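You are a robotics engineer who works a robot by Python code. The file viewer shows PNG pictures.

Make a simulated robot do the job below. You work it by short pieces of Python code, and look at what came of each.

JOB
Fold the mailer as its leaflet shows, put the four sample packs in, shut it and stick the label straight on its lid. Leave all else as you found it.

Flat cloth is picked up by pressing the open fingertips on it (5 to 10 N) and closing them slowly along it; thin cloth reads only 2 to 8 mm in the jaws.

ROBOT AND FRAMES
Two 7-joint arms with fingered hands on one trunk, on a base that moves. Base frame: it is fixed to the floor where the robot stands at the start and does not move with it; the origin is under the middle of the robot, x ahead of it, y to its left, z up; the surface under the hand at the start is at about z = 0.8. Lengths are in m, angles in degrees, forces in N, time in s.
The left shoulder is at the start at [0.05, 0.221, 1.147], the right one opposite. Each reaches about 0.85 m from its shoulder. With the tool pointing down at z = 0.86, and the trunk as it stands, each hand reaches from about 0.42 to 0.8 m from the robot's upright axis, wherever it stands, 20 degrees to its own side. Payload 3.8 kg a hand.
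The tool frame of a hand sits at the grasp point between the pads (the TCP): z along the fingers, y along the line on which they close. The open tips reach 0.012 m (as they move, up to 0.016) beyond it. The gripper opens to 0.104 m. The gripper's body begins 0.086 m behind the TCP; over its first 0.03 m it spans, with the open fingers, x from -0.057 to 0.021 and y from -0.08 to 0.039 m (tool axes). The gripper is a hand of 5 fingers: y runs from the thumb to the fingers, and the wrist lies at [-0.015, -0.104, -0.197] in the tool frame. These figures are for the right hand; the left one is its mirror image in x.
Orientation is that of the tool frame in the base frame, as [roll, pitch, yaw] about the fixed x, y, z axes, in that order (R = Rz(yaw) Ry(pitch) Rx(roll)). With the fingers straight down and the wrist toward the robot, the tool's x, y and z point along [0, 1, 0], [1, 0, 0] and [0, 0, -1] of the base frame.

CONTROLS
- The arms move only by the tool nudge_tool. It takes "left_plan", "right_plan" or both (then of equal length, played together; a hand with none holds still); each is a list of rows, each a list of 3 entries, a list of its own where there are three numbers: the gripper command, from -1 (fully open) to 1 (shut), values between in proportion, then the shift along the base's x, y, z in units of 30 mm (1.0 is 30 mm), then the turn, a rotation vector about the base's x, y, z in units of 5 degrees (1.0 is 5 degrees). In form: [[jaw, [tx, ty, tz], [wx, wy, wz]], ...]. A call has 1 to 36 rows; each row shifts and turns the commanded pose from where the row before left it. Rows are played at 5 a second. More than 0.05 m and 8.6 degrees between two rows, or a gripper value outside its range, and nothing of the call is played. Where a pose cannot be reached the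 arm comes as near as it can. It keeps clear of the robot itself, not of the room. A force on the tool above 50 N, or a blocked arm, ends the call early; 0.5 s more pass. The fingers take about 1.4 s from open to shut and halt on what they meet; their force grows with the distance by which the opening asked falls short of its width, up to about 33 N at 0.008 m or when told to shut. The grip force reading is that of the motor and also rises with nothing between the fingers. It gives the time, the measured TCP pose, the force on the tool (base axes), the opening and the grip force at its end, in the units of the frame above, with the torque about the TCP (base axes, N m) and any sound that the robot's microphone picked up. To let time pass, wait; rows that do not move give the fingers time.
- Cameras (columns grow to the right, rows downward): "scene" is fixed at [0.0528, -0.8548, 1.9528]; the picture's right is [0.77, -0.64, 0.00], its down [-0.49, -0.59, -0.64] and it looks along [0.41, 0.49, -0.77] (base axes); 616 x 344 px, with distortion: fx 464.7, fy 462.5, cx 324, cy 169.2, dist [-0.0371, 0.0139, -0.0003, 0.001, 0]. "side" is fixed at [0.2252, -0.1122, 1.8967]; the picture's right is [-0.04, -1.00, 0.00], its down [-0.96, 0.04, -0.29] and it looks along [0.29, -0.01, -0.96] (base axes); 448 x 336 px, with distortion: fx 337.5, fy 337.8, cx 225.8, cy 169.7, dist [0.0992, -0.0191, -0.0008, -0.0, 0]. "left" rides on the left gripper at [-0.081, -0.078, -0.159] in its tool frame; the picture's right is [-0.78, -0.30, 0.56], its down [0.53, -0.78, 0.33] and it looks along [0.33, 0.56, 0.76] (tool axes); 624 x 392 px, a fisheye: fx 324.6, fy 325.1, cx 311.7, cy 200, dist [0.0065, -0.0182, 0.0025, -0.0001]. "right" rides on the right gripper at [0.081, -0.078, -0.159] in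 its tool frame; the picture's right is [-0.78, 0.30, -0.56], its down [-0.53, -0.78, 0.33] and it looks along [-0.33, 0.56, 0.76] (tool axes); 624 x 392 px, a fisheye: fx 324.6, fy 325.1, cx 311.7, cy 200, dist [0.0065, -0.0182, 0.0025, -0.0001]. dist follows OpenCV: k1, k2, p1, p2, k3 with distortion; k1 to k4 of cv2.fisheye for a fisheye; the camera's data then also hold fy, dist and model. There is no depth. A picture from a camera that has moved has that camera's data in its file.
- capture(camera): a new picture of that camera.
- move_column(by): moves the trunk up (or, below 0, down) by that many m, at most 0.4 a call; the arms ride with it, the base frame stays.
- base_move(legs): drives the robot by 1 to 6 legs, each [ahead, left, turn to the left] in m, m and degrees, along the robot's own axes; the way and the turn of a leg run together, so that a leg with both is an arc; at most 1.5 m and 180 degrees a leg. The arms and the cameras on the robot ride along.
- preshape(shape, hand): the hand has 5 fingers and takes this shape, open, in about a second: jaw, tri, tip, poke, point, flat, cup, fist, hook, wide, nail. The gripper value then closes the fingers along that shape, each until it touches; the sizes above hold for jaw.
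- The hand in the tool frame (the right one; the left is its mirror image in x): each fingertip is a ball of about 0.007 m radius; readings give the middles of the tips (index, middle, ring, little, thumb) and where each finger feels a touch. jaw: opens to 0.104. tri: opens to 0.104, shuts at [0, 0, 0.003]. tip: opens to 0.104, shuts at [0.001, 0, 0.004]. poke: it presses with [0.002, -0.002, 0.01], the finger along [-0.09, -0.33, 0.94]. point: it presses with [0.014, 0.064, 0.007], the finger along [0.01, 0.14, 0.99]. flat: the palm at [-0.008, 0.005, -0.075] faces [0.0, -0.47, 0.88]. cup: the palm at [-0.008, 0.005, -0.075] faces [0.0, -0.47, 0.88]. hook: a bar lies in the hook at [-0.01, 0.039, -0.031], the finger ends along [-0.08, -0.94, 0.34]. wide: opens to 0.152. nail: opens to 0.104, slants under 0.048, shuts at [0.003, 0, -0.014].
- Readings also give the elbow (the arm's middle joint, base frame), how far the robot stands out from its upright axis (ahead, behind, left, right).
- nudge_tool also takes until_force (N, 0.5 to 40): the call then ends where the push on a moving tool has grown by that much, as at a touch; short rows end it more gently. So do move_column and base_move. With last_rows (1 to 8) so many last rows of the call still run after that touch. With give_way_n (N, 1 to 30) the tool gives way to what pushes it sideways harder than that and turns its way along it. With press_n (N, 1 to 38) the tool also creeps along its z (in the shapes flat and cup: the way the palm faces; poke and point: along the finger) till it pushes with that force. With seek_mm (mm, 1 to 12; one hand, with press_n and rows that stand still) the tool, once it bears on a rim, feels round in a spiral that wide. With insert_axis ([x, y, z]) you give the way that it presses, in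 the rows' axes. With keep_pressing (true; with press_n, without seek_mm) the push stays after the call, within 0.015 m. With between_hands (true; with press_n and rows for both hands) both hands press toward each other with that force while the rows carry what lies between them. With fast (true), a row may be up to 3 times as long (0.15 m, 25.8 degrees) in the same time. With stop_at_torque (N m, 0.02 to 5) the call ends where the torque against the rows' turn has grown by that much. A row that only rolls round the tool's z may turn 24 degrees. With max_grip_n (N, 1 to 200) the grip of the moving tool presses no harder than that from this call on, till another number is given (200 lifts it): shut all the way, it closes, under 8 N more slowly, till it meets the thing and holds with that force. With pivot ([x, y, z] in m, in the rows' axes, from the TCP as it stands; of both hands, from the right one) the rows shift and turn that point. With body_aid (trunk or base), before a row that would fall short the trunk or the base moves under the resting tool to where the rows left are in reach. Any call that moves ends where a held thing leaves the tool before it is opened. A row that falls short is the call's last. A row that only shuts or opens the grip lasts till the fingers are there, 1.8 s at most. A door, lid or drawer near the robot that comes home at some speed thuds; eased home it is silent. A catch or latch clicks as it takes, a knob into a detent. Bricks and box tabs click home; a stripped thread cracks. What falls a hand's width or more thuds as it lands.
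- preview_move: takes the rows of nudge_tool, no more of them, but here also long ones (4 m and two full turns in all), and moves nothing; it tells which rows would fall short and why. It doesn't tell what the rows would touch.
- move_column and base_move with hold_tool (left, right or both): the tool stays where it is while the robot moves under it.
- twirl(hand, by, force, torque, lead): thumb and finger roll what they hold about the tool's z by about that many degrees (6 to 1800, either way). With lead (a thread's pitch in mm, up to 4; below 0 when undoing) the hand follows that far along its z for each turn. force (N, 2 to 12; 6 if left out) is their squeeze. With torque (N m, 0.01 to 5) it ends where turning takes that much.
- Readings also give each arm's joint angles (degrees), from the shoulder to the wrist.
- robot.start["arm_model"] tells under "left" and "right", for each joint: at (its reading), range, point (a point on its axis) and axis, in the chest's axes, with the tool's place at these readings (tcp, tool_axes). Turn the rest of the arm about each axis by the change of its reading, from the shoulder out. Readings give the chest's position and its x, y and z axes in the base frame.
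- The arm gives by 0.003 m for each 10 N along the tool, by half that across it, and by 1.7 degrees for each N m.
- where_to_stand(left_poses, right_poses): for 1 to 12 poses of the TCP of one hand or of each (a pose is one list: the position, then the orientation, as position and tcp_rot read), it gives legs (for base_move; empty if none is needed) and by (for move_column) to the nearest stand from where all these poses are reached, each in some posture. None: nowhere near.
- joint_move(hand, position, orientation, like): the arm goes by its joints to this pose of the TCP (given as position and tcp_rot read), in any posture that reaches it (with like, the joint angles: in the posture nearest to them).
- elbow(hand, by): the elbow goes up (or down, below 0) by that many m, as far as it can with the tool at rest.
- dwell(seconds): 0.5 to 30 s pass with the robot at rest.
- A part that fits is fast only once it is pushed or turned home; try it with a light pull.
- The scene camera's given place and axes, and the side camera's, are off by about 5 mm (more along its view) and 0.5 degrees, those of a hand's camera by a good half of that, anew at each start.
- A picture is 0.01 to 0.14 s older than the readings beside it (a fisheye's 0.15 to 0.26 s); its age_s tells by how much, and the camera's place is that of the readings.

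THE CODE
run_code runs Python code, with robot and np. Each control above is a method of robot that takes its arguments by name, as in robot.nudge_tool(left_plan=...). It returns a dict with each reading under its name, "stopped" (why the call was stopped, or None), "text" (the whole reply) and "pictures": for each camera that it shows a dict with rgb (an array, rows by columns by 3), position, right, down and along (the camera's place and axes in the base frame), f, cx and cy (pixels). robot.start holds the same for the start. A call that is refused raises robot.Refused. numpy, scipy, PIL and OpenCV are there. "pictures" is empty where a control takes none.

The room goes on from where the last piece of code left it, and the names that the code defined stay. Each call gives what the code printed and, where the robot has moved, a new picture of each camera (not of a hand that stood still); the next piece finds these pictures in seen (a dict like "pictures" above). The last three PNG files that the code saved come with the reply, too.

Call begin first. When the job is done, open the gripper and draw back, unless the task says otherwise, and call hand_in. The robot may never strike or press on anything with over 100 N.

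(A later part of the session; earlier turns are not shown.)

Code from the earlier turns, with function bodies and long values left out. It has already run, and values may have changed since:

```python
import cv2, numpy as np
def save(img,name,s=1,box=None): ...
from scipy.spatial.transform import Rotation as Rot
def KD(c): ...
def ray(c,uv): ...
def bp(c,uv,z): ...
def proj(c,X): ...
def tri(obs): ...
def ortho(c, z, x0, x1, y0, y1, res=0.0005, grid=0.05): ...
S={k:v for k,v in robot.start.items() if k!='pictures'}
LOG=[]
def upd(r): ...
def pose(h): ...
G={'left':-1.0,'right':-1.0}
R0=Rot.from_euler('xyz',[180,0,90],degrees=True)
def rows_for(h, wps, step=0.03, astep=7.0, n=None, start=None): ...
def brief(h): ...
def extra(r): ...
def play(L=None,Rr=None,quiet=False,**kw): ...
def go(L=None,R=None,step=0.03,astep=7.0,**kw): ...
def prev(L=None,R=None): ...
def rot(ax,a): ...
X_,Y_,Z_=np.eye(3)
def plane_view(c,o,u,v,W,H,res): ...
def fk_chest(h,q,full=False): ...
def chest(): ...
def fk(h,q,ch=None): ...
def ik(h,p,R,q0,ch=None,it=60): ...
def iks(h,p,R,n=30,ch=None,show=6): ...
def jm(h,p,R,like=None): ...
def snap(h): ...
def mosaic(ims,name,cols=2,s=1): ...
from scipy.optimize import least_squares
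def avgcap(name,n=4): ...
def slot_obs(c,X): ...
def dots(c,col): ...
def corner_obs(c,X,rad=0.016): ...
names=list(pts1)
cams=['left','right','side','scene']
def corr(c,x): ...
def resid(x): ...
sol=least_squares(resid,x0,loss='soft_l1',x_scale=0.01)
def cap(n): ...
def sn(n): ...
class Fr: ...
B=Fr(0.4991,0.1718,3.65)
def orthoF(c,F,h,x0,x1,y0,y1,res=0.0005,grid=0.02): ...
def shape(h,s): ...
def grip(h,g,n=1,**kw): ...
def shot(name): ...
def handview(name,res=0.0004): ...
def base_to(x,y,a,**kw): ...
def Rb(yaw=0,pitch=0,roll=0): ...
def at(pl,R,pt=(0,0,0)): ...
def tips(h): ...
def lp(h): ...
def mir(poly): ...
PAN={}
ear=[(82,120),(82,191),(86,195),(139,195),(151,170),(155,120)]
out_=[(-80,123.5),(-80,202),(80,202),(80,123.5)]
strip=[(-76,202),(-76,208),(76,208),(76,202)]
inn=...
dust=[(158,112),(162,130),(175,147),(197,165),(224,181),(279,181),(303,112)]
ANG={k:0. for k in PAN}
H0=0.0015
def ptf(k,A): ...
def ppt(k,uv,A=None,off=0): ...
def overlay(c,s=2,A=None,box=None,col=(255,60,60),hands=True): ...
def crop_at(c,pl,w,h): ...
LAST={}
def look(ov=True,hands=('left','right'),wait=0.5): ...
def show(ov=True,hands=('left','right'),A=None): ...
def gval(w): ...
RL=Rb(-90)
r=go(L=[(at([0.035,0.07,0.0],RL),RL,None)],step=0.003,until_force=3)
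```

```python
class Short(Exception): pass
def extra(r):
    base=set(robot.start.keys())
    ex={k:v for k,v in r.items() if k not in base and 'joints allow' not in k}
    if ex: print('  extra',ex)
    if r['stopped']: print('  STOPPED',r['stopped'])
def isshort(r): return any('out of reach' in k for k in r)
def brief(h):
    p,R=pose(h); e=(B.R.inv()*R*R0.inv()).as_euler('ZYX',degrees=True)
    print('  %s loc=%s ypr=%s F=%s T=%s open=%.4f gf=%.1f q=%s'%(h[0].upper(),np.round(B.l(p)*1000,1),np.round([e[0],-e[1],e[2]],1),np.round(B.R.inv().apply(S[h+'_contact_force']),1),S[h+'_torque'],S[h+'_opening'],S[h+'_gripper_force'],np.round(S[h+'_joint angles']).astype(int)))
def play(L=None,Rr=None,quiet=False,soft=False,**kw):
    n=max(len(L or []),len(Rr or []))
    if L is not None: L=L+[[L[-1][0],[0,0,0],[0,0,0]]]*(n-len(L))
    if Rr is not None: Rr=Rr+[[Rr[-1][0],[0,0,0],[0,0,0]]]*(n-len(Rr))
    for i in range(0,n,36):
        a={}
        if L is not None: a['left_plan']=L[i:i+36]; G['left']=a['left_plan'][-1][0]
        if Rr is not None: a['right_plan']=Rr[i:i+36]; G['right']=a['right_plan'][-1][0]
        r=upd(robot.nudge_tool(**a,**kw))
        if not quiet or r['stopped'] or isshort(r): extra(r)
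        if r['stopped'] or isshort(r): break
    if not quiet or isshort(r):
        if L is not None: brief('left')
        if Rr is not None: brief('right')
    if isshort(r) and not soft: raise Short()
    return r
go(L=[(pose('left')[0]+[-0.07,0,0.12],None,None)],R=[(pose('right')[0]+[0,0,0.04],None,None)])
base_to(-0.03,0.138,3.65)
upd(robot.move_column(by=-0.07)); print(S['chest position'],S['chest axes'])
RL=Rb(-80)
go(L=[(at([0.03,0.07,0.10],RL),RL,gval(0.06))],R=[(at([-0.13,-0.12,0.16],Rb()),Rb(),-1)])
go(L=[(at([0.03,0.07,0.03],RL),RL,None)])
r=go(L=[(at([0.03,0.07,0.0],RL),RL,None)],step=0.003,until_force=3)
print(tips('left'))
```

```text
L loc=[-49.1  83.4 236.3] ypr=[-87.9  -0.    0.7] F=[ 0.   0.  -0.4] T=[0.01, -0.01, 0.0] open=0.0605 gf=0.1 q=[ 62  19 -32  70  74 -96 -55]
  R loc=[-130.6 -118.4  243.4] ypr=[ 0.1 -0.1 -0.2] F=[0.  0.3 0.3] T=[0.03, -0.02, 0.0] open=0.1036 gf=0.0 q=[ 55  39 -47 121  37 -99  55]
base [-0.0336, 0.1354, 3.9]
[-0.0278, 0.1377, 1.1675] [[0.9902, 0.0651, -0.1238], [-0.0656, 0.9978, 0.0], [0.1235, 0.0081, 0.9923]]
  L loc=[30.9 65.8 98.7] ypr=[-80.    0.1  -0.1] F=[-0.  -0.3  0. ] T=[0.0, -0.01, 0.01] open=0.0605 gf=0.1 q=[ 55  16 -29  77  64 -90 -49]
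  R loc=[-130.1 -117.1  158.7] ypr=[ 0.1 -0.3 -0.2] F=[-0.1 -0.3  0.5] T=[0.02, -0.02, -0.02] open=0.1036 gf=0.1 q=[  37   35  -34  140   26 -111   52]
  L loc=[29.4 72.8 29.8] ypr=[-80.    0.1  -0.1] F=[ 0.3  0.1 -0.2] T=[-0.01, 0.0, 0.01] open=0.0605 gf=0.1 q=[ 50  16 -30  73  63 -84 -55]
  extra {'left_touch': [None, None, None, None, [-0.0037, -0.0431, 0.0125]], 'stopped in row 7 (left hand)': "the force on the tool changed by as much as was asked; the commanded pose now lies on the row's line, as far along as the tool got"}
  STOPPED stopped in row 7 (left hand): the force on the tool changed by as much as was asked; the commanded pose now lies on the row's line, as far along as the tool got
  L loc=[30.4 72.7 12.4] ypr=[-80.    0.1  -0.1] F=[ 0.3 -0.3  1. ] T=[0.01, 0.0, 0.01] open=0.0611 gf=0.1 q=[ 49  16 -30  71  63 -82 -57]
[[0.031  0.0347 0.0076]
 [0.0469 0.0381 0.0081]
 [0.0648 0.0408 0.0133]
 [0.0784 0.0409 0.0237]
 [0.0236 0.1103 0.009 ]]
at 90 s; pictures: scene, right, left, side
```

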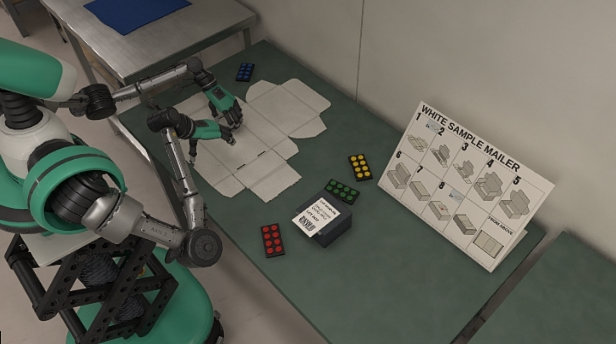

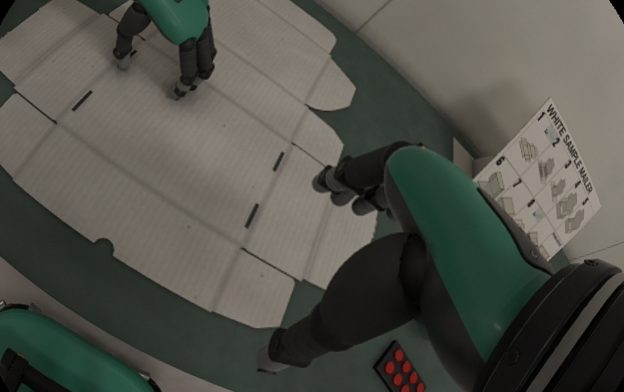

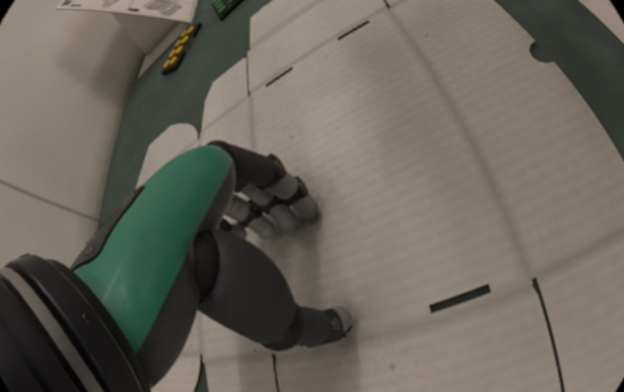

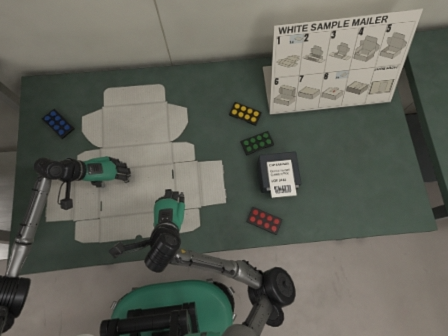

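```python
# recalibrate with the touched height
def resid2(x):
    X=x[24:].reshape(-1,3)
    return np.r_[resid(x),[(X[names.index(k),2]-0.802)/0.0003 for k in('sLB','sLF','sRB','sRF')]]
sol=least_squares(resid2,sol.x,loss='soft_l1',x_scale=0.01)
CX={n:sol.x[6*i:6*i+6] for i,n in enumerate(cams)}
PT={k:X for k,X in zip(names,sol.x[24:].reshape(-1,3))}
for n in cams: print(n,CX[n][:3],np.degrees(CX[n][3:]))
c4=np.array([PT[k] for k in('sLB','sLF','sRB','sRF')]); print(c4.mean(0),{k:PT[k] for k in PT})
B=Fr(c4.mean(0)[0],c4.mean(0)[1],3.65,0.800); H0=0.001
CMD={'left':None,'right':None}
def cpose(h): return CMD[h] if CMD[h] is not None else pose(h)
def go(L=None,R=None,step=0.03,astep=7.0,**kw):
    rows={}; ends={}
    for h,w in(('left',L),('right',R)):
        if w is None: rows[h]=None; continue
        st=cpose(h); rows[h]=rows_for(h,w,step,astep,start=st); p,Q=st
        for x in w:
            if x[0] is not None: p=np.array(x[0],float)
            if x[1] is not None: Q=x[1]
        ends[h]=(p,Q)
    if rows['left'] is not None and rows['right'] is not None and len(L)==len(R):
        a=[];b=[];sl=cpose('left');sr=cpose('right'); gl,gr=G['left'],G['right']
        for x,y in zip(L,R):
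            k=max(len(rows_for('left',[x],step,astep,start=sl)),len(rows_for('right',[y],step,astep,start=sr)))
            gl=gl if x[2] is None else x[2]; gr=gr if y[2] is None else y[2]
            a+=rows_for('left',[(x[0],x[1],gl,k)],start=sl); b+=rows_for('right',[(y[0],y[1],gr,k)],start=sr)
            sl=(sl[0] if x[0] is None else np.array(x[0]),sl[1] if x[1] is None else x[1]); sr=(sr[0] if y[0] is None else np.array(y[0]),sr[1] if y[1] is None else y[1])
        rows={'left':a,'right':b}
    for h in ends: CMD[h]=None
    r=play(rows['left'],rows['right'],**kw)
    if not r['stopped'] and not isshort(r) and not any(k in kw for k in('press_n','give_way_n')):
        for h in ends: CMD[h]=ends[h]
    return r
def fix(h,n=1):
    # in free air: take out the offset between the aim and the measured pose
    for i in range(n):
        p,Q=CMD[h]; upd(robot.dwell(seconds=0.5)); CMD[h]=None
        go(**{h[0].upper():[(p,Q,None)]},quiet=True)
    brief(h)
def resetcmd(): CMD['left']=CMD['right']=None
def press(h,f,n=4,keep=True,**kw):
    CMD[h]=None
    return grip(h,G[h],n,press_n=f,**({'keep_pressing':True} if keep else {}),**kw)
press('left',10,6)
print(tips('left'))
shape('right','nail')
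RS=Rb(0,10); TH=np.array([0,-0.030,-0.015])
go(R=[(at([-0.176,-0.05,0.08],RS,TH),RS,0.1),(at([-0.176,-0.05,0.02],RS,TH),RS,0.1)]); fix('right')
print(S['right_fingertips'])
r=go(R=[(at([-0.176,-0.05,0.0],RS,TH),RS,None)],step=0.002,until_force=2)
print(tips('right'))
look()
```

```text
left [ 0.002  -0.0007  0.0042] [-0.3437  0.2147  0.1628]
right [ 0.0021 -0.0006  0.0048] [-0.2176 -0.0369  0.5014]
side [-0.0029 -0.0002  0.0063] [-0.1201  0.0024  0.0836]
scene [ 0.0027  0.0006 -0.0035] [-0.1045  0.3004  0.0302]
[0.4991 0.1718 0.802 ] {'sLB': array([0.5335, 0.291 , 0.802 ]), 'sLF': array([0.4498, 0.2857, 0.8021]), 'sRB': array([0.5482, 0.0577, 0.802 ]), 'sRF': array([0.4649, 0.0526, 0.8019]), 'yellow': array([ 0.7582, -0.1966,  0.813 ]), 'green': array([ 0.6476, -0.2316,  0.812 ]), 'red': array([ 0.38  , -0.236 ,  0.8182]), 'blue': array([0.7418, 0.4465, 0.8114]), 'iRB': array([ 0.5905, -0.1071,  0.8014]), 'iRF': array([ 0.4441, -0.1168,  0.7995]), 'iLB': array([0.554 , 0.4595, 0.8027]), 'iLF': array([0.4081, 0.4505, 0.8015]), 'dR': array([0.7913, 0.0088, 0.8014]), 'dL': array([0.7679, 0.3703, 0.8024])}
  extra {'left_mean force': [-0.84, 0.48, 8.23], 'left_still pressing with': 10, 'left_touch': [None, [0.0081, 0.0358, 0.0123], None, None, [-0.0042, -0.0425, 0.012]], 'right_mean force': [-0.16, 0.14, 0.21]}
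  L loc=[30.2 72.  15.4] ypr=[-80.2   0.3   0.3] F=[-0.4 -0.3 12.4] T=[0.09, -0.01, 0.01] open=0.0609 gf=0.1 q=[ 49  16 -31  71  63 -81 -57]
[[0.0305 0.0339 0.0117]
 [0.0471 0.0376 0.011 ]
 [0.0645 0.04   0.0166]
 [0.0781 0.04   0.0271]
 [0.0234 0.1095 0.0119]]
  extra {'left_still pressing with': 10, 'left_touch': [[-0.0096, 0.04, 0.0119], [0.008, 0.0359, 0.0117], None, None, [-0.0033, -0.0413, 0.0116]]}
right nail 0.1035 [[0.0009, 0.0582, 0.0031], [-0.0089, -0.0037, -0.0437], [-0.0249, -0.0067, -0.0511], [-0.0374, -0.0085, -0.0562], [0.0003, -0.0592, 0.0015]]
  extra {'left_still pressing with': 10, 'left_touch': [[-0.0105, 0.0387, 0.0117], [0.008, 0.0364, 0.0114], None, None, None]}
  R loc=[-144.   -50.1    9. ] ypr=[ 0.1 10.   0.1] F=[ 0.2 -0.  -0.2] T=[0.0, -0.01, -0.01] open=0.0441 gf=0.0 q=[ 25  35 -61 131 -11 -87  67]
  R loc=[-143.9  -49.1   10.7] ypr=[ 0.1 10.   0.1] F=[ 0.1  0.2 -0.4] T=[0.01, 0.0, 0.03] open=0.0446 gf=0.0 q=[ 25  35 -61 131 -10 -88  67]
[[0.0007, 0.0297, -0.0135], [-0.0091, -0.0042, -0.0466], [-0.0252, -0.0072, -0.0547], [-0.0359, -0.0083, -0.0625], [0.0011, -0.0313, -0.0141]]
  extra {'left_still pressing with': 10, 'left_touch': [[-0.0104, 0.039, 0.0121], [0.0085, 0.0374, 0.012], None, None, [-0.0039, -0.0429, 0.0113]], 'stopped in row 8 (right hand)': "the force on the tool changed by as much as was asked; the commanded pose now lies on the row's line, as far along as the tool got"}
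  STOPPED stopped in row 8 (right hand): the force on the tool changed by as much as was asked; the commanded pose now lies on the row's line, as far along as the tool got
  R loc=[-144.4  -48.    -0.9] ypr=[ 0.1 10.   0.1] F=[-0.3 -0.4  0.6] T=[0.01, 0.0, 0.04] open=0.0468 gf=0.0 q=[ 24  35 -62 129 -12 -86  67]
[[-0.1175 -0.0472  0.0176]
 [-0.1566 -0.0572  0.0442]
 [-0.161  -0.0733  0.0517]
 [-0.1634 -0.084   0.0591]
 [-0.1777 -0.047   0.0076]]
at 98 s; pictures: scene, right, side, a.png, b.png, c.png
```

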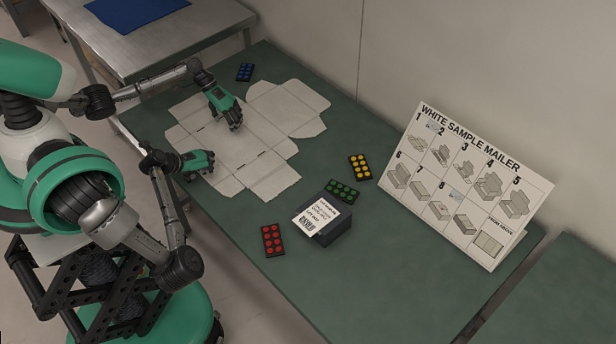

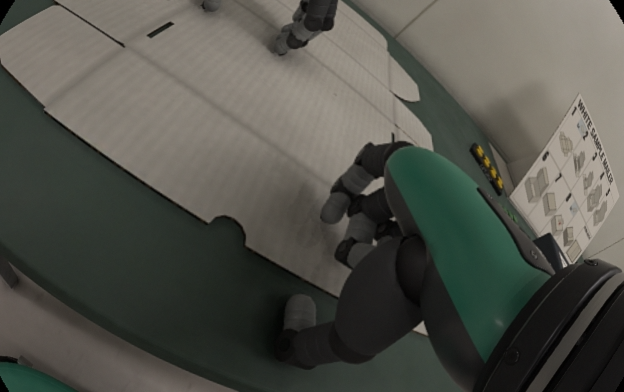

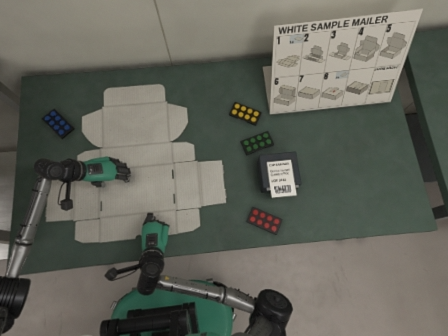

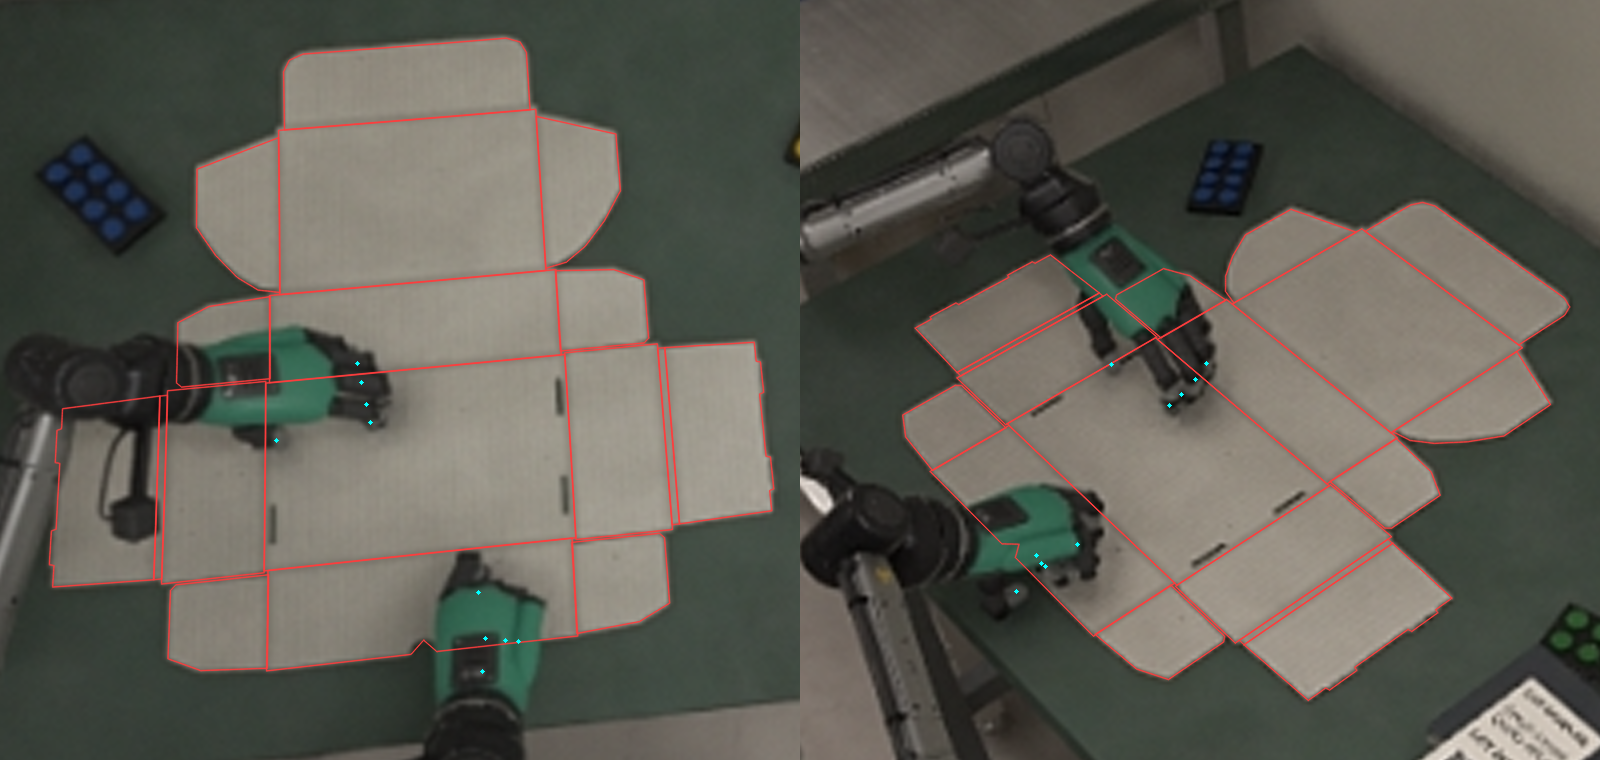

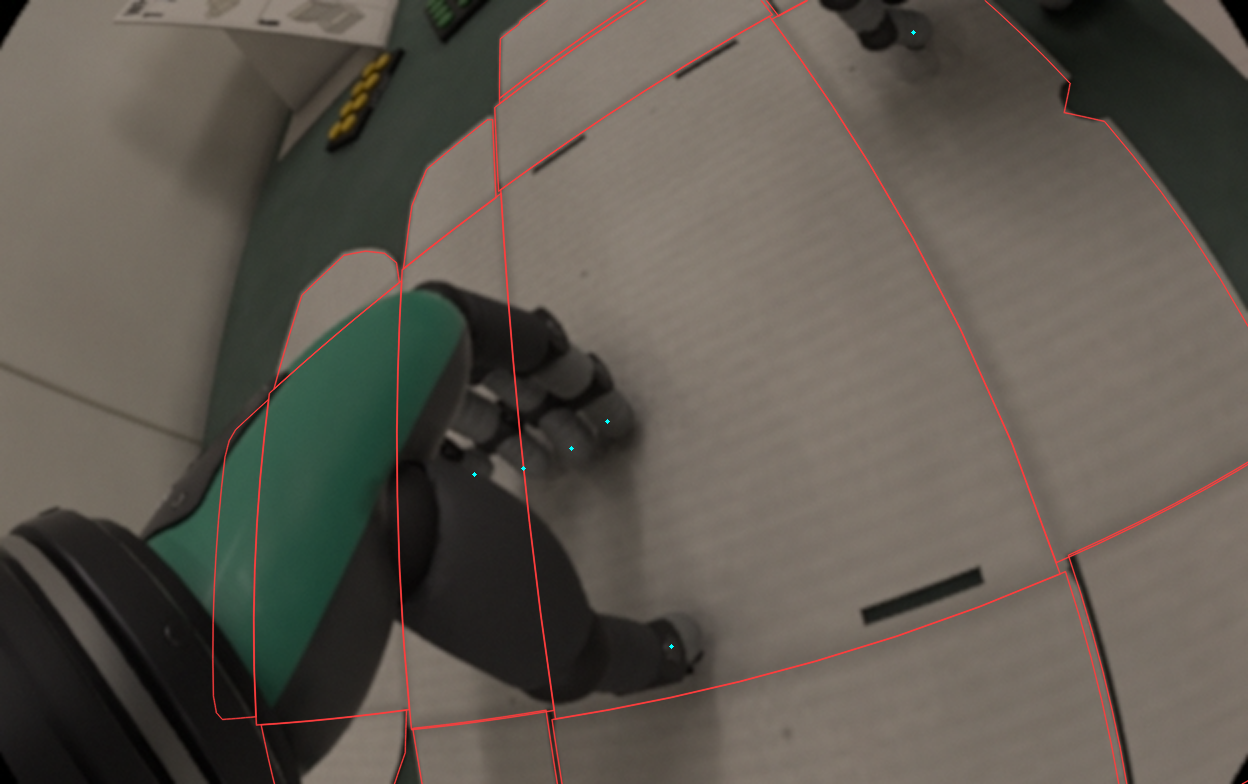

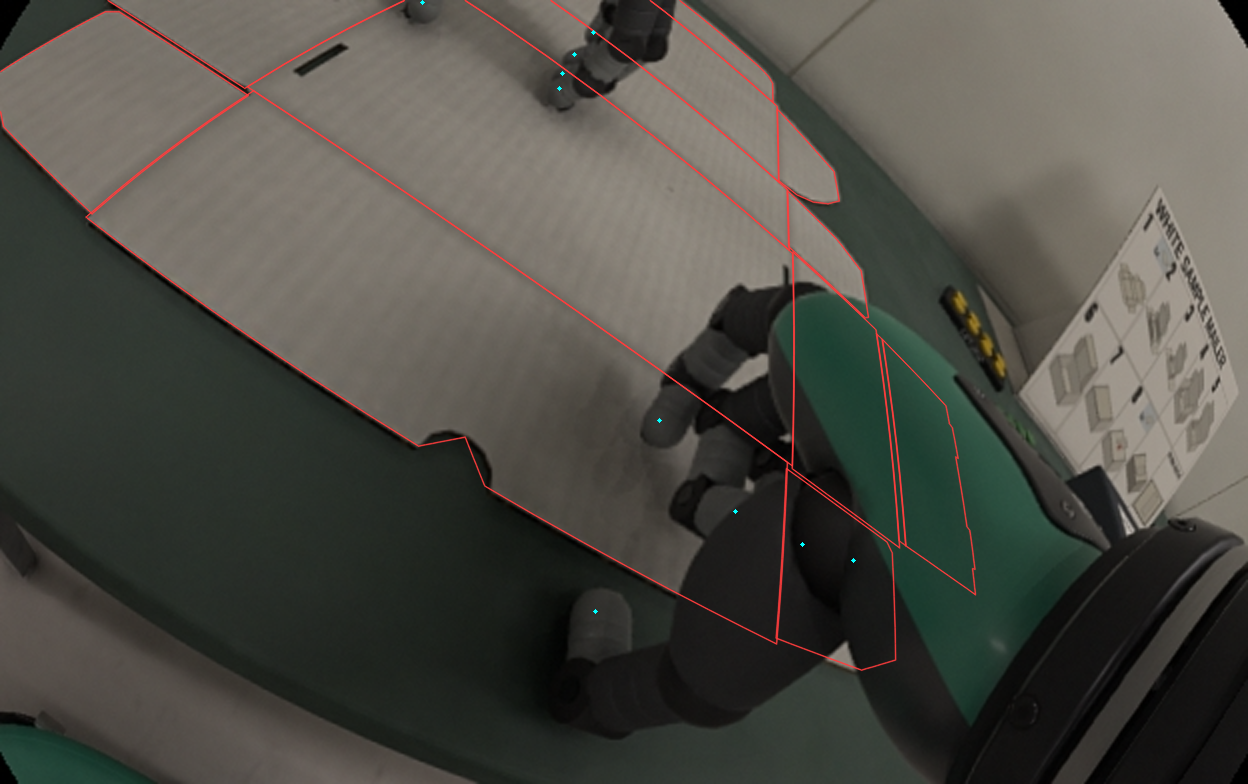

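```python
def brief(h):
    p,R=pose(h); e=(B.R.inv()*R*R0.inv()).as_euler('ZYX',degrees=True)
    print('  %s loc=%s ypr=%s F=%s T=%s open=%.4f gf=%.1f q=%s'%(h[0].upper(),np.round(B.l(p)*1000,1),np.round([e[0],-e[1],e[2]],1),np.round(B.R.inv().apply(S[h+'_contact_force']),1),S[h+'_torque'],S[h+'_opening'],S[h+'_gripper_force'],np.round(S[h+'_joint angles']).astype(int)))
    t=tips(h)*1000; tc=LOG[-1].get(h+'_touch') or [None]*5
    print('     idx',np.round(t[0],1),'thb',np.round(t[4],1),'touch',{n:np.round(B.l(p+R.apply(x))*1000).astype(int).tolist() for n,x in zip('imrlT',tc) if x is not None})
def extra(r):
    base=set(robot.start.keys())
    ex={k:v for k,v in r.items() if k not in base and 'joints allow' not in k and '_touch' not in k and 'still pressing' not in k and 'stopped in' not in k and 'mean force' not in k}
    if ex: print('  extra',ex)
    if r['stopped']: print('  STOPPED',r['stopped'][:90])
def rel(h,d,n=1,g=None,**kw):
    p,Q=cpose(h); return go(**{h[0].upper():[(p+B.R.apply(d),None,g,n)]},**kw)
ims=[]
for i in range(5):
    r=rel('right',[0.005,0,0],3,press_n=2)
    F=B.R.inv().apply(S['right_contact_force'])
    ims.append(cv2.resize(cap('right')['rgb'][170:380,180:400],None,fx=2.5,fy=2.5,interpolation=cv2.INTER_CUBIC))
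    if F[0]<-5: break
mosaic(ims,'a.png',3)
```

```text
R loc=[-139.   -48.5   -1.2] ypr=[ 0.2  9.9 -0. ] F=[0.  0.  1.5] T=[-0.01, 0.07, -0.01] open=0.0463 gf=0.0 q=[ 25  35 -61 129 -11 -86  67]
     idx [-112.   -47.7   17.2] thb [-172.2  -47.5    7.3] touch {'T': [-174, -51, 0]}
  R loc=[-134.1  -48.9   -0.7] ypr=[ 0.2  9.7 -0. ] F=[-0.9 -0.8  3.3] T=[-0.01, 0.13, -0.01] open=0.0465 gf=0.1 q=[ 25  34 -61 128 -10 -85  67]
     idx [-107.1  -48.2   17.6] thb [-167.3  -48.6    8.7] touch {'T': [-169, -52, 0]}
  R loc=[-127.9  -48.8    1. ] ypr=[ 0.2  9.8 -0. ] F=[-1.8 -0.7  1.3] T=[-0.01, -0.02, -0.01] open=0.0467 gf=0.0 q=[ 25  34 -60 127 -10 -85  66]
     idx [-100.9  -48.1   19.4] thb [-162.3  -48.     9.2] touch {'T': [-155, -51, 2]}
  R loc=[-125.1  -49.6   -0.8] ypr=[ 0.2  9.8 -0. ] F=[-5.7 -2.   0.8] T=[0.02, 0.01, 0.06] open=0.0471 gf=0.0 q=[ 26  34 -60 127  -9 -84  66]
     idx [-98.1 -48.8  17.6] thb [-159.1  -49.4    8. ] touch {'T': [-154, -53, 0]}
at 102 s; pictures: scene, right, side, a.png
```

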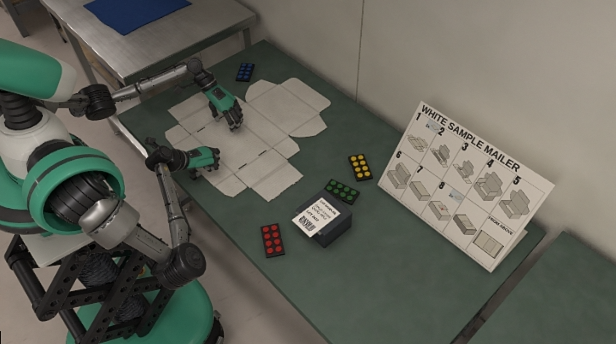

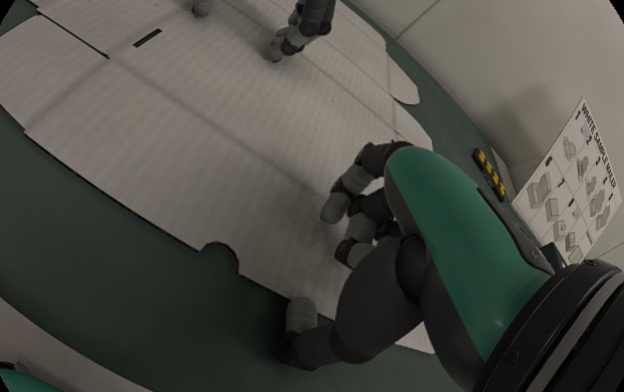

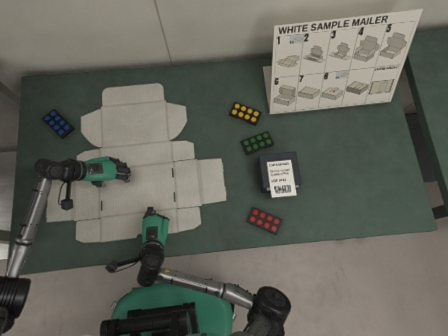

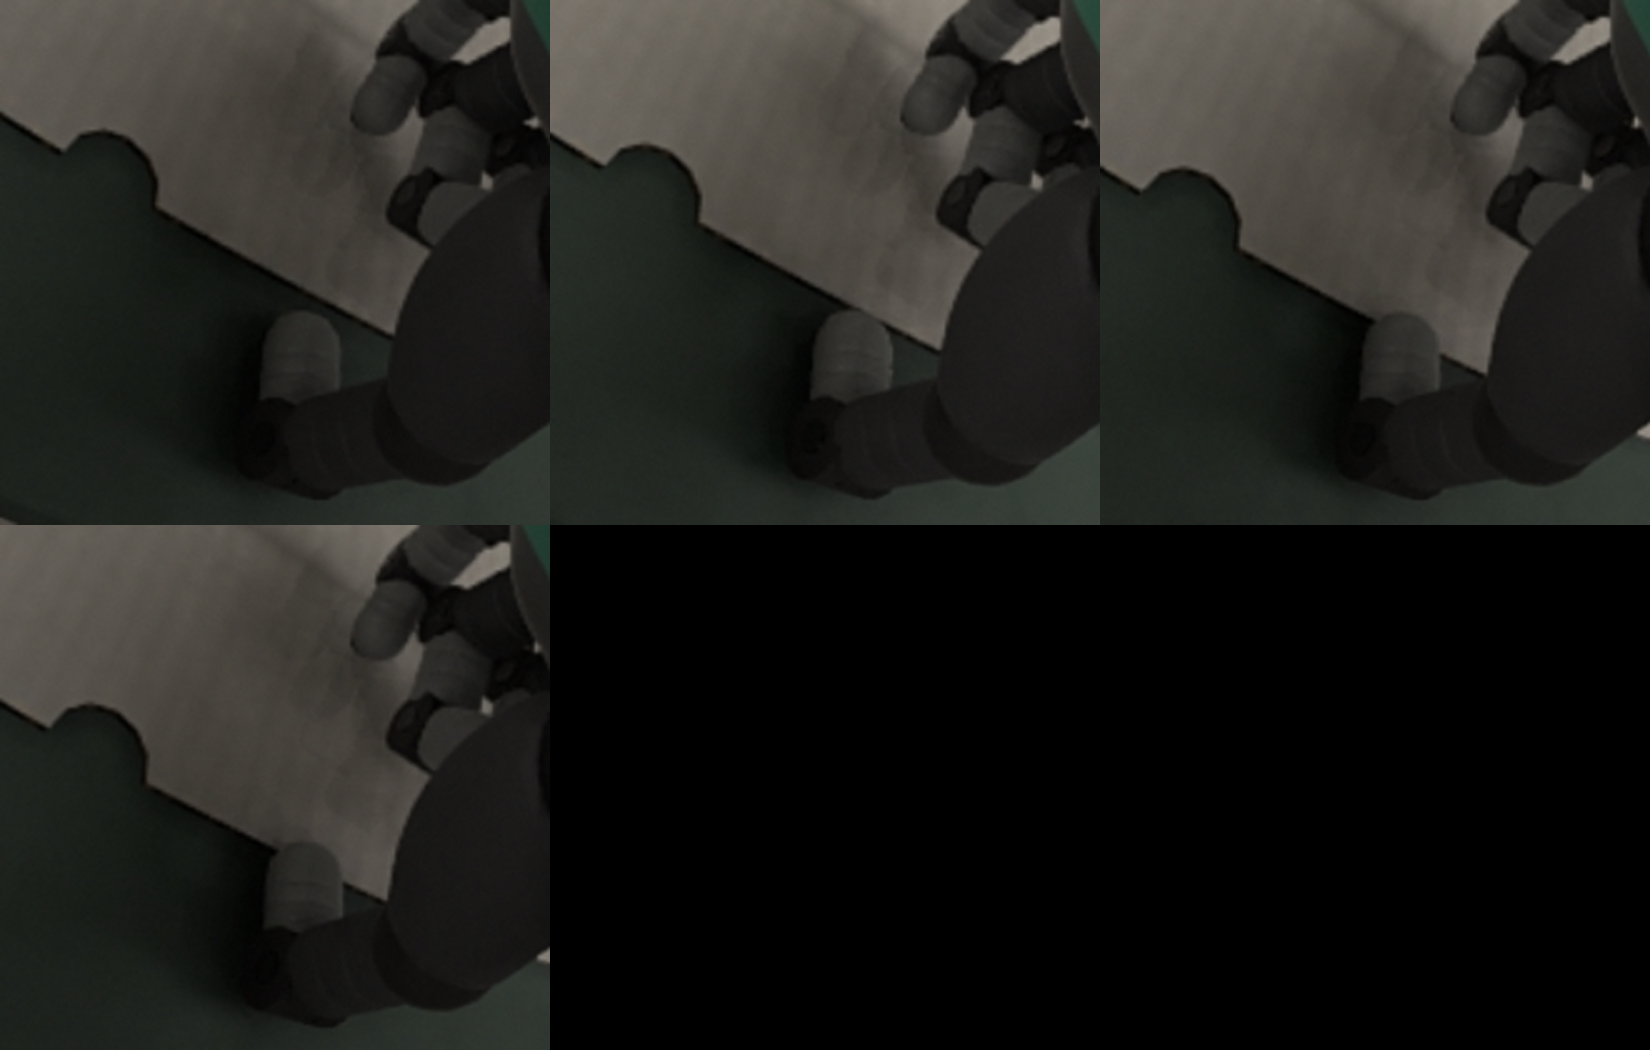

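```python
ims=[]
for i in range(4):
    r=rel('right',[0.0004*(i+1),0,0.004],2)
    ims.append(cv2.resize(cap('right')['rgb'][170:380,180:400],None,fx=2.5,fy=2.5,interpolation=cv2.INTER_CUBIC))
look()
mosaic(ims,'b.png',2)
```

```text
R loc=[-123.7  -49.7    2.3] ypr=[ 0.2  9.8 -0. ] F=[-5.1 -2.  -1.3] T=[0.0, -0.03, 0.03] open=0.0462 gf=0.0 q=[ 26  34 -60 127  -9 -85  66]
     idx [-96.7 -48.9  20.7] thb [-157.3  -48.9   10.4] touch {'T': [-151, -51, 4]}
  R loc=[-123.9  -49.6    4.2] ypr=[ 0.2  9.8 -0. ] F=[-5.4 -0.6 -1. ] T=[0.0, -0.05, 0.04] open=0.0461 gf=0.0 q=[ 26  34 -59 127  -9 -85  65]
     idx [-96.9 -48.8  22.6] thb [-157.5  -48.8   12.3] touch {'T': [-150, -52, 6]}
  R loc=[-120.4  -49.    10.3] ypr=[0.1 9.9 0.1] F=[-0.   0.9  0.2] T=[0.01, 0.0, 0.04] open=0.0460 gf=0.0 q=[ 27  33 -59 127  -8 -86  65]
     idx [-93.4 -48.3  28.7] thb [-154.2  -48.3   19. ] touch {}
  R loc=[-120.6  -49.    14.1] ypr=[0.1 9.9 0.1] F=[0.1 0.2 0.1] T=[0.02, -0.01, -0.01] open=0.0463 gf=0.1 q=[ 27  33 -59 128  -8 -86  64]
     idx [-93.6 -48.3  32.5] thb [-154.4  -48.3   22.8] touch {}
at 106 s; pictures: scene, right, side, a.png, c.png, b.png
```

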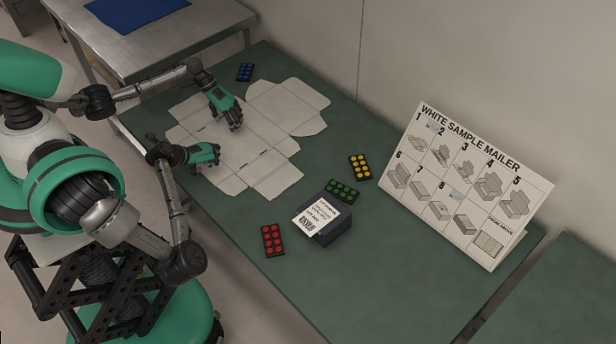

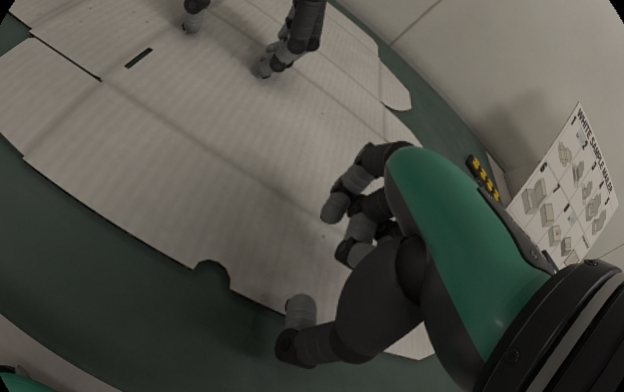

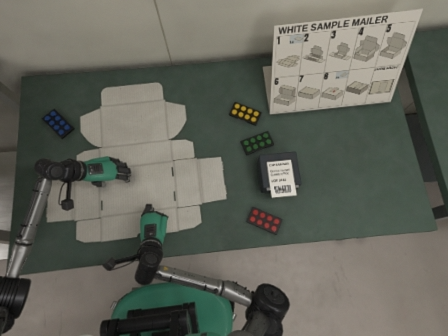

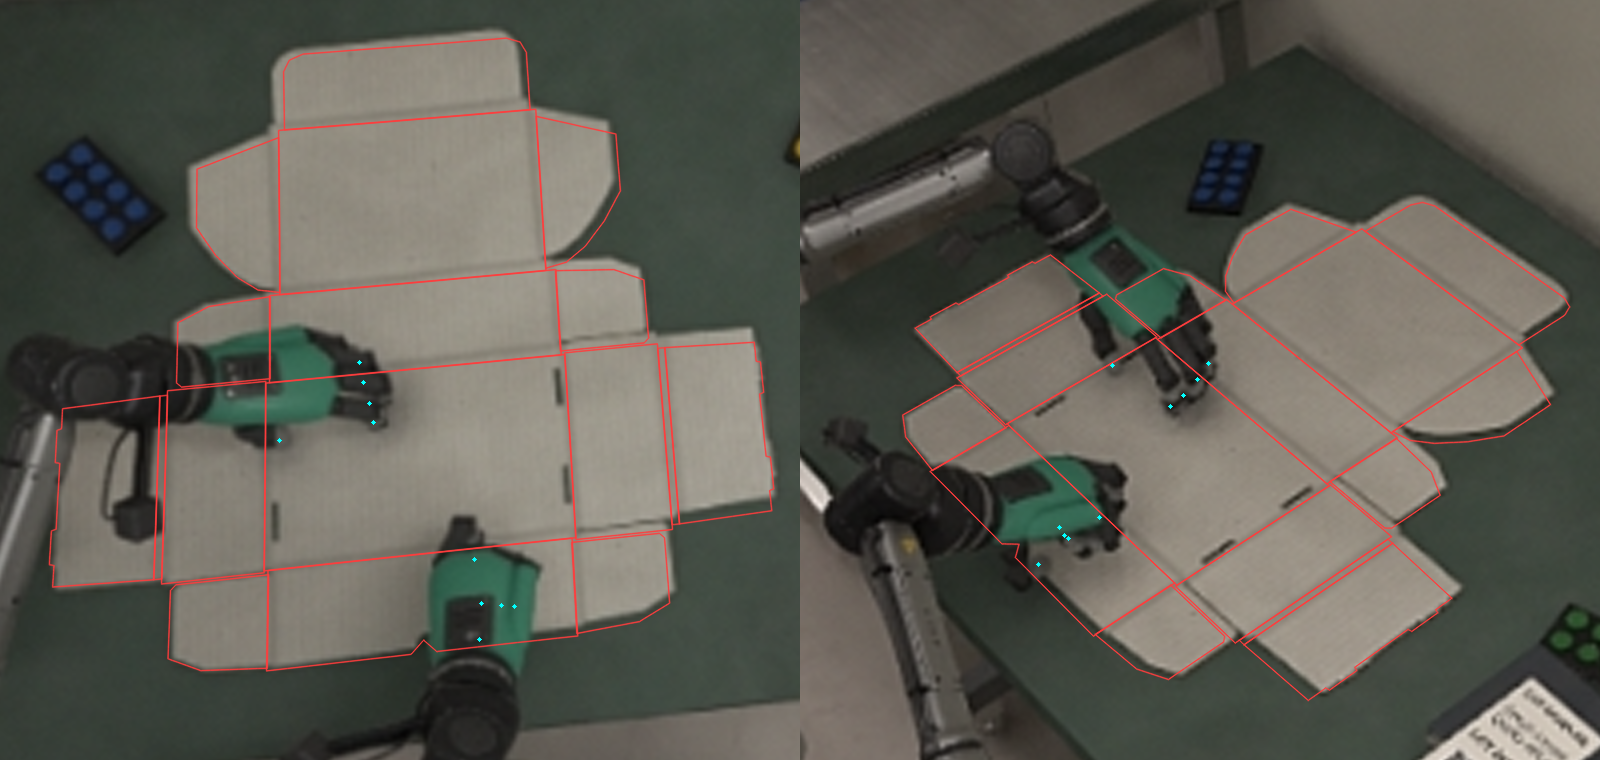

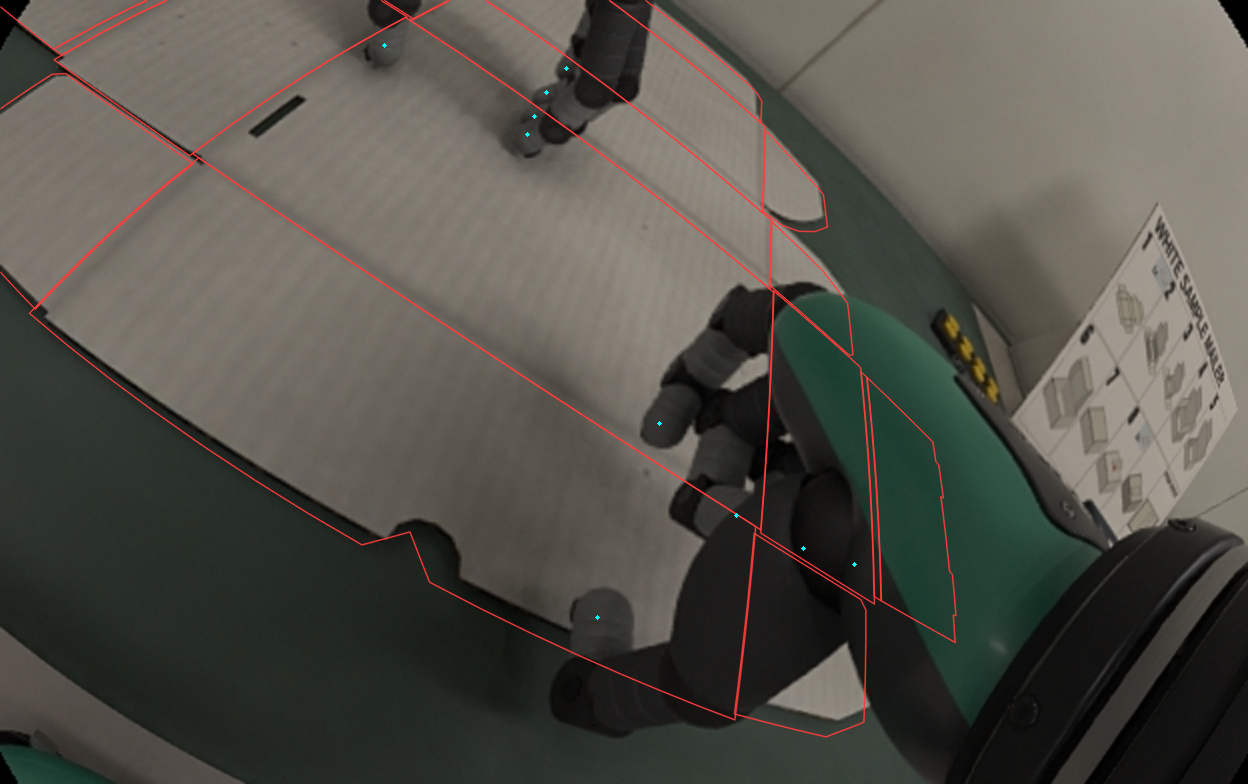

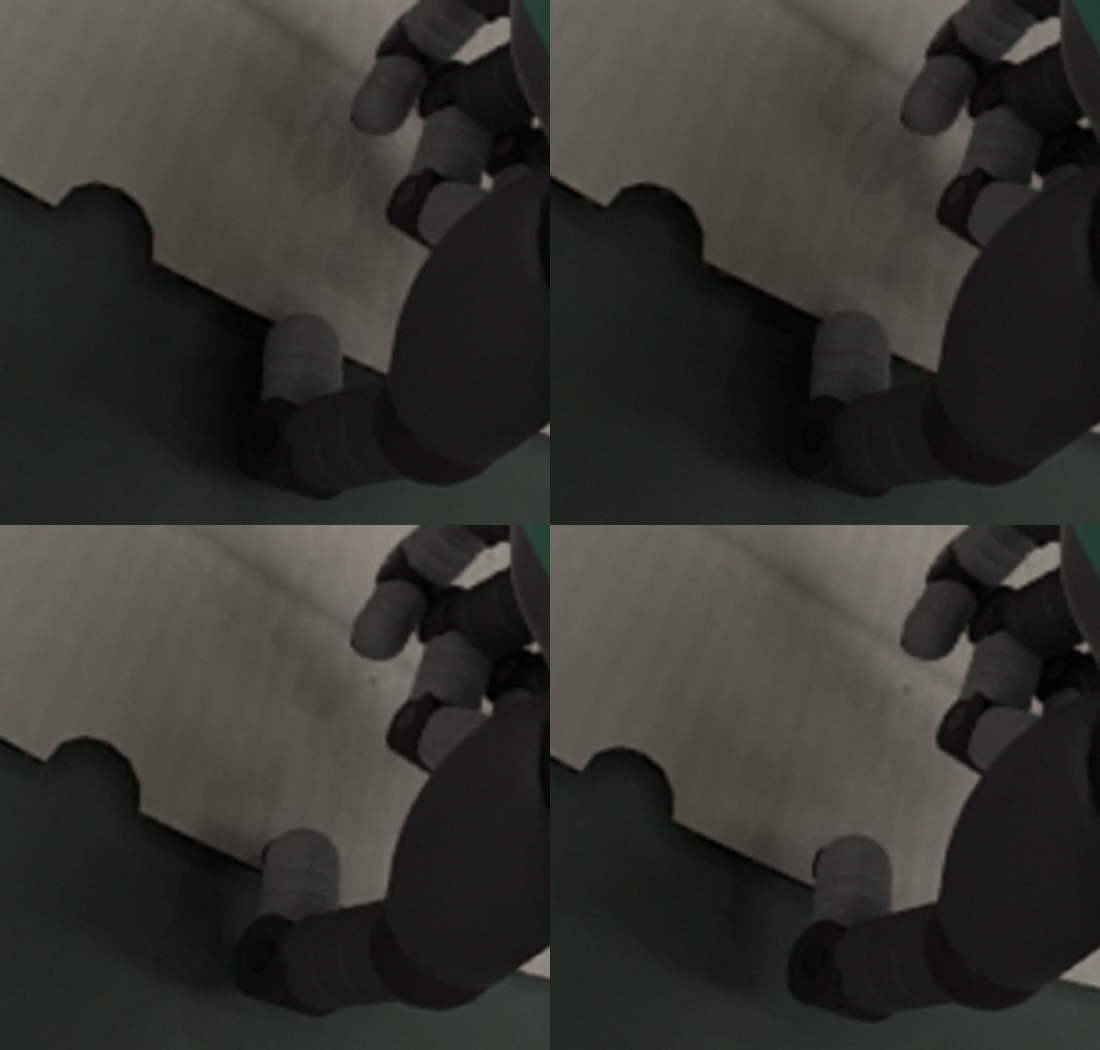

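```python
from matplotlib.path import Path as MPath
```

```text
Traceback (most recent call last):
  File "code20", line 2, in <module>
    from matplotlib.path import Path as MPath
ModuleNotFoundError: No module named 'matplotlib'
at 106 s; pictures: none, as the robot has not moved
```

```python
def inpoly(P2,poly):
    poly=np.array(poly,float); x,y=P2[:,0],P2[:,1]; ins=np.zeros(len(P2),bool)
    for i in range(len(poly)):
        x1,y1=poly[i];x2,y2=poly[(i+1)%len(poly)]
        if y1!=y2: ins^=((y1>y)!=(y2>y))&(x<(x2-x1)*(y-y1)/(y2-y1)+x1)
    return ins
def hits(o,D,A):
    # nearest panel hit along rays o+t*D (box frame)
    T=np.full(len(D),np.inf); who=np.full(len(D),-1)
    for j,k in enumerate(PAN):
        R,t=ptf(k,A); ol=R.T@(o-t); Dl=D@R
        with np.errstate(all='ignore'): tt=-ol[2]/Dl[:,2]
        Pl=(ol[:2]+Dl[:,:2]*tt[:,None])*1000
        ok=(tt>0)&(tt<T)&inpoly(Pl,PAN[k][3]); T[ok]=tt[ok]; who[ok]=j
    return T,who
SAMP={}
for k in PAN:
    V=np.array(PAN[k][3],float); pts=[];tg=[];nr=[]
    for i in range(len(V)):
        a,b=V[i],V[(i+1)%len(V)]; L=np.linalg.norm(b-a)
        if L<12: continue
        t=(b-a)/L; n=np.array([t[1],-t[0]])
        if inpoly(((a+b)/2+n*0.5)[None],V)[0]: n=-n
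        for s in np.linspace(4,L-4,max(2,int(L/7))): pts.append(a+t*s);tg.append(t);nr.append(n)
    SAMP[k]=(np.array(pts),np.array(tg),np.array(nr))
def fit(keys=(),camsel=('side','scene','left','right'),posefit=True,radii=(8,5,3,2),verbose=True,src=None):
    global B
    src=src or LAST; keys=list(keys)
    x=np.array([B.o[0]*1000,B.o[1]*1000,B.a]+[ANG[k] for k in keys]); xi=x.copy()
    def st(x):
        A=dict(ANG); A.update(zip(keys,x[3:])); return Fr(x[0]/1000,x[1]/1000,x[2],0.8),A
    for rad in radii:
        F,A=st(x); M=[]
        for n in camsel:
            c=src[n]; g=cv2.GaussianBlur(c['rgb'][...,0].astype(np.float32),(0,0),0.6); H,W=g.shape; o=F.l(c['position'])
            rgbf=c['rgb'].astype(np.float32)
            for k in PAN:
                p,t,nn=SAMP[k]; X=ppt(k,p,A); uv=proj(c,F.w(X)); u2=proj(c,F.w(ppt(k,p+t,A))); u3=proj(c,F.w(ppt(k,p+nn*10,A)))
                tt=u2-uv; tl=np.linalg.norm(tt,axis=1,keepdims=True)+1e-9; tt/=tl; N=np.c_[tt[:,1],-tt[:,0]]; sg=((u3-uv)*N).sum(1); N*=np.sign(sg)[:,None]
                ok=(uv[:,0]>6)&(uv[:,0]<W-6)&(uv[:,1]>6)&(uv[:,1]<H-6)&((F.w(X)-c['position'])@c['along']>0.02)&(np.abs(sg)>0.6)
                D=X-o; T,_=hits(o,D,A); ok&=T>1-0.004/np.linalg.norm(D,axis=1)
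                if not ok.any(): continue
                p,uv,N=p[ok],uv[ok],N[ok]
                Do=F.R.inv().apply(ray(c,uv+N*2.5)); T2,_=hits(o,Do,A); sil=~np.isfinite(T2)
                s=np.arange(-rad-2,rad+2.01,0.25); U=uv[:,None]+s[None,:,None]*N[:,None]
                pr=cv2.remap(g,U[...,0].astype(np.float32),U[...,1].astype(np.float32),cv2.INTER_LINEAR)
                col=cv2.remap(rgbf,U[...,0].astype(np.float32),U[...,1].astype(np.float32),cv2.INTER_LINEAR)
                for i in np.nonzero(sil)[0]:
                    d=pr[i,6:-10]-pr[i,10:-6]; j=np.argmax(d*(1-0.3*np.abs(s[8:-8])/rad))
                    ci,co=col[i,j],col[i,j+16]
                    if d[j]>6 and 0<j<len(d)-1 and ci[0]>55 and ci[0]>=ci[1]-1 and ci[0]>ci[2]+4 and co[1]>co[0]+2 and ci[0]>1.35*co[0]: M.append((n,k,p[i],uv[i]+N[i]*s[8+j],N[i]))
        grp={}
        for m in M: grp.setdefault(m[:2],[]).append(m[2:])
        grp={kk:[np.array([m[i] for m in v]) for i in range(3)] for kk,v in grp.items()}
        def res(x):
            F,A=st(x); r=[((proj(src[n],F.w(ppt(k,p,A)))-uv)*N).sum(1)*(1.5 if n in('side','scene') else 1) for (n,k),(p,uv,N) in grp.items()]
            return np.r_[np.concatenate(r),(x[:3]-xi[:3])*(0.02 if posefit else 100),(x[3:]-xi[3:])*0.05]
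        so=least_squares(res,x,loss='cauchy',f_scale=max(0.7,rad/4)); x=so.x
    B,A=st(x); ANG.update(A)
    cov=np.linalg.inv(so.jac.T@so.jac)
    if verbose: print('fit n=%d med=%.2f'%(len(M),np.median(np.abs(so.fun))),np.round(x[:3],2),{k:'%.1f±%.1f'%(a,s) for k,a,s in zip(keys,x[3:],np.sqrt(np.diag(cov))[3:])})
fit(['F','eFL','eFR'])
show()
```

```text
fit n=602 med=0.33 [505.11 171.48   5.15] {'F': '-1.2±0.7', 'eFL': '1.4±0.7', 'eFR': '0.8±1.1'}
at 106 s; pictures: a.png, b.png, c.png
```

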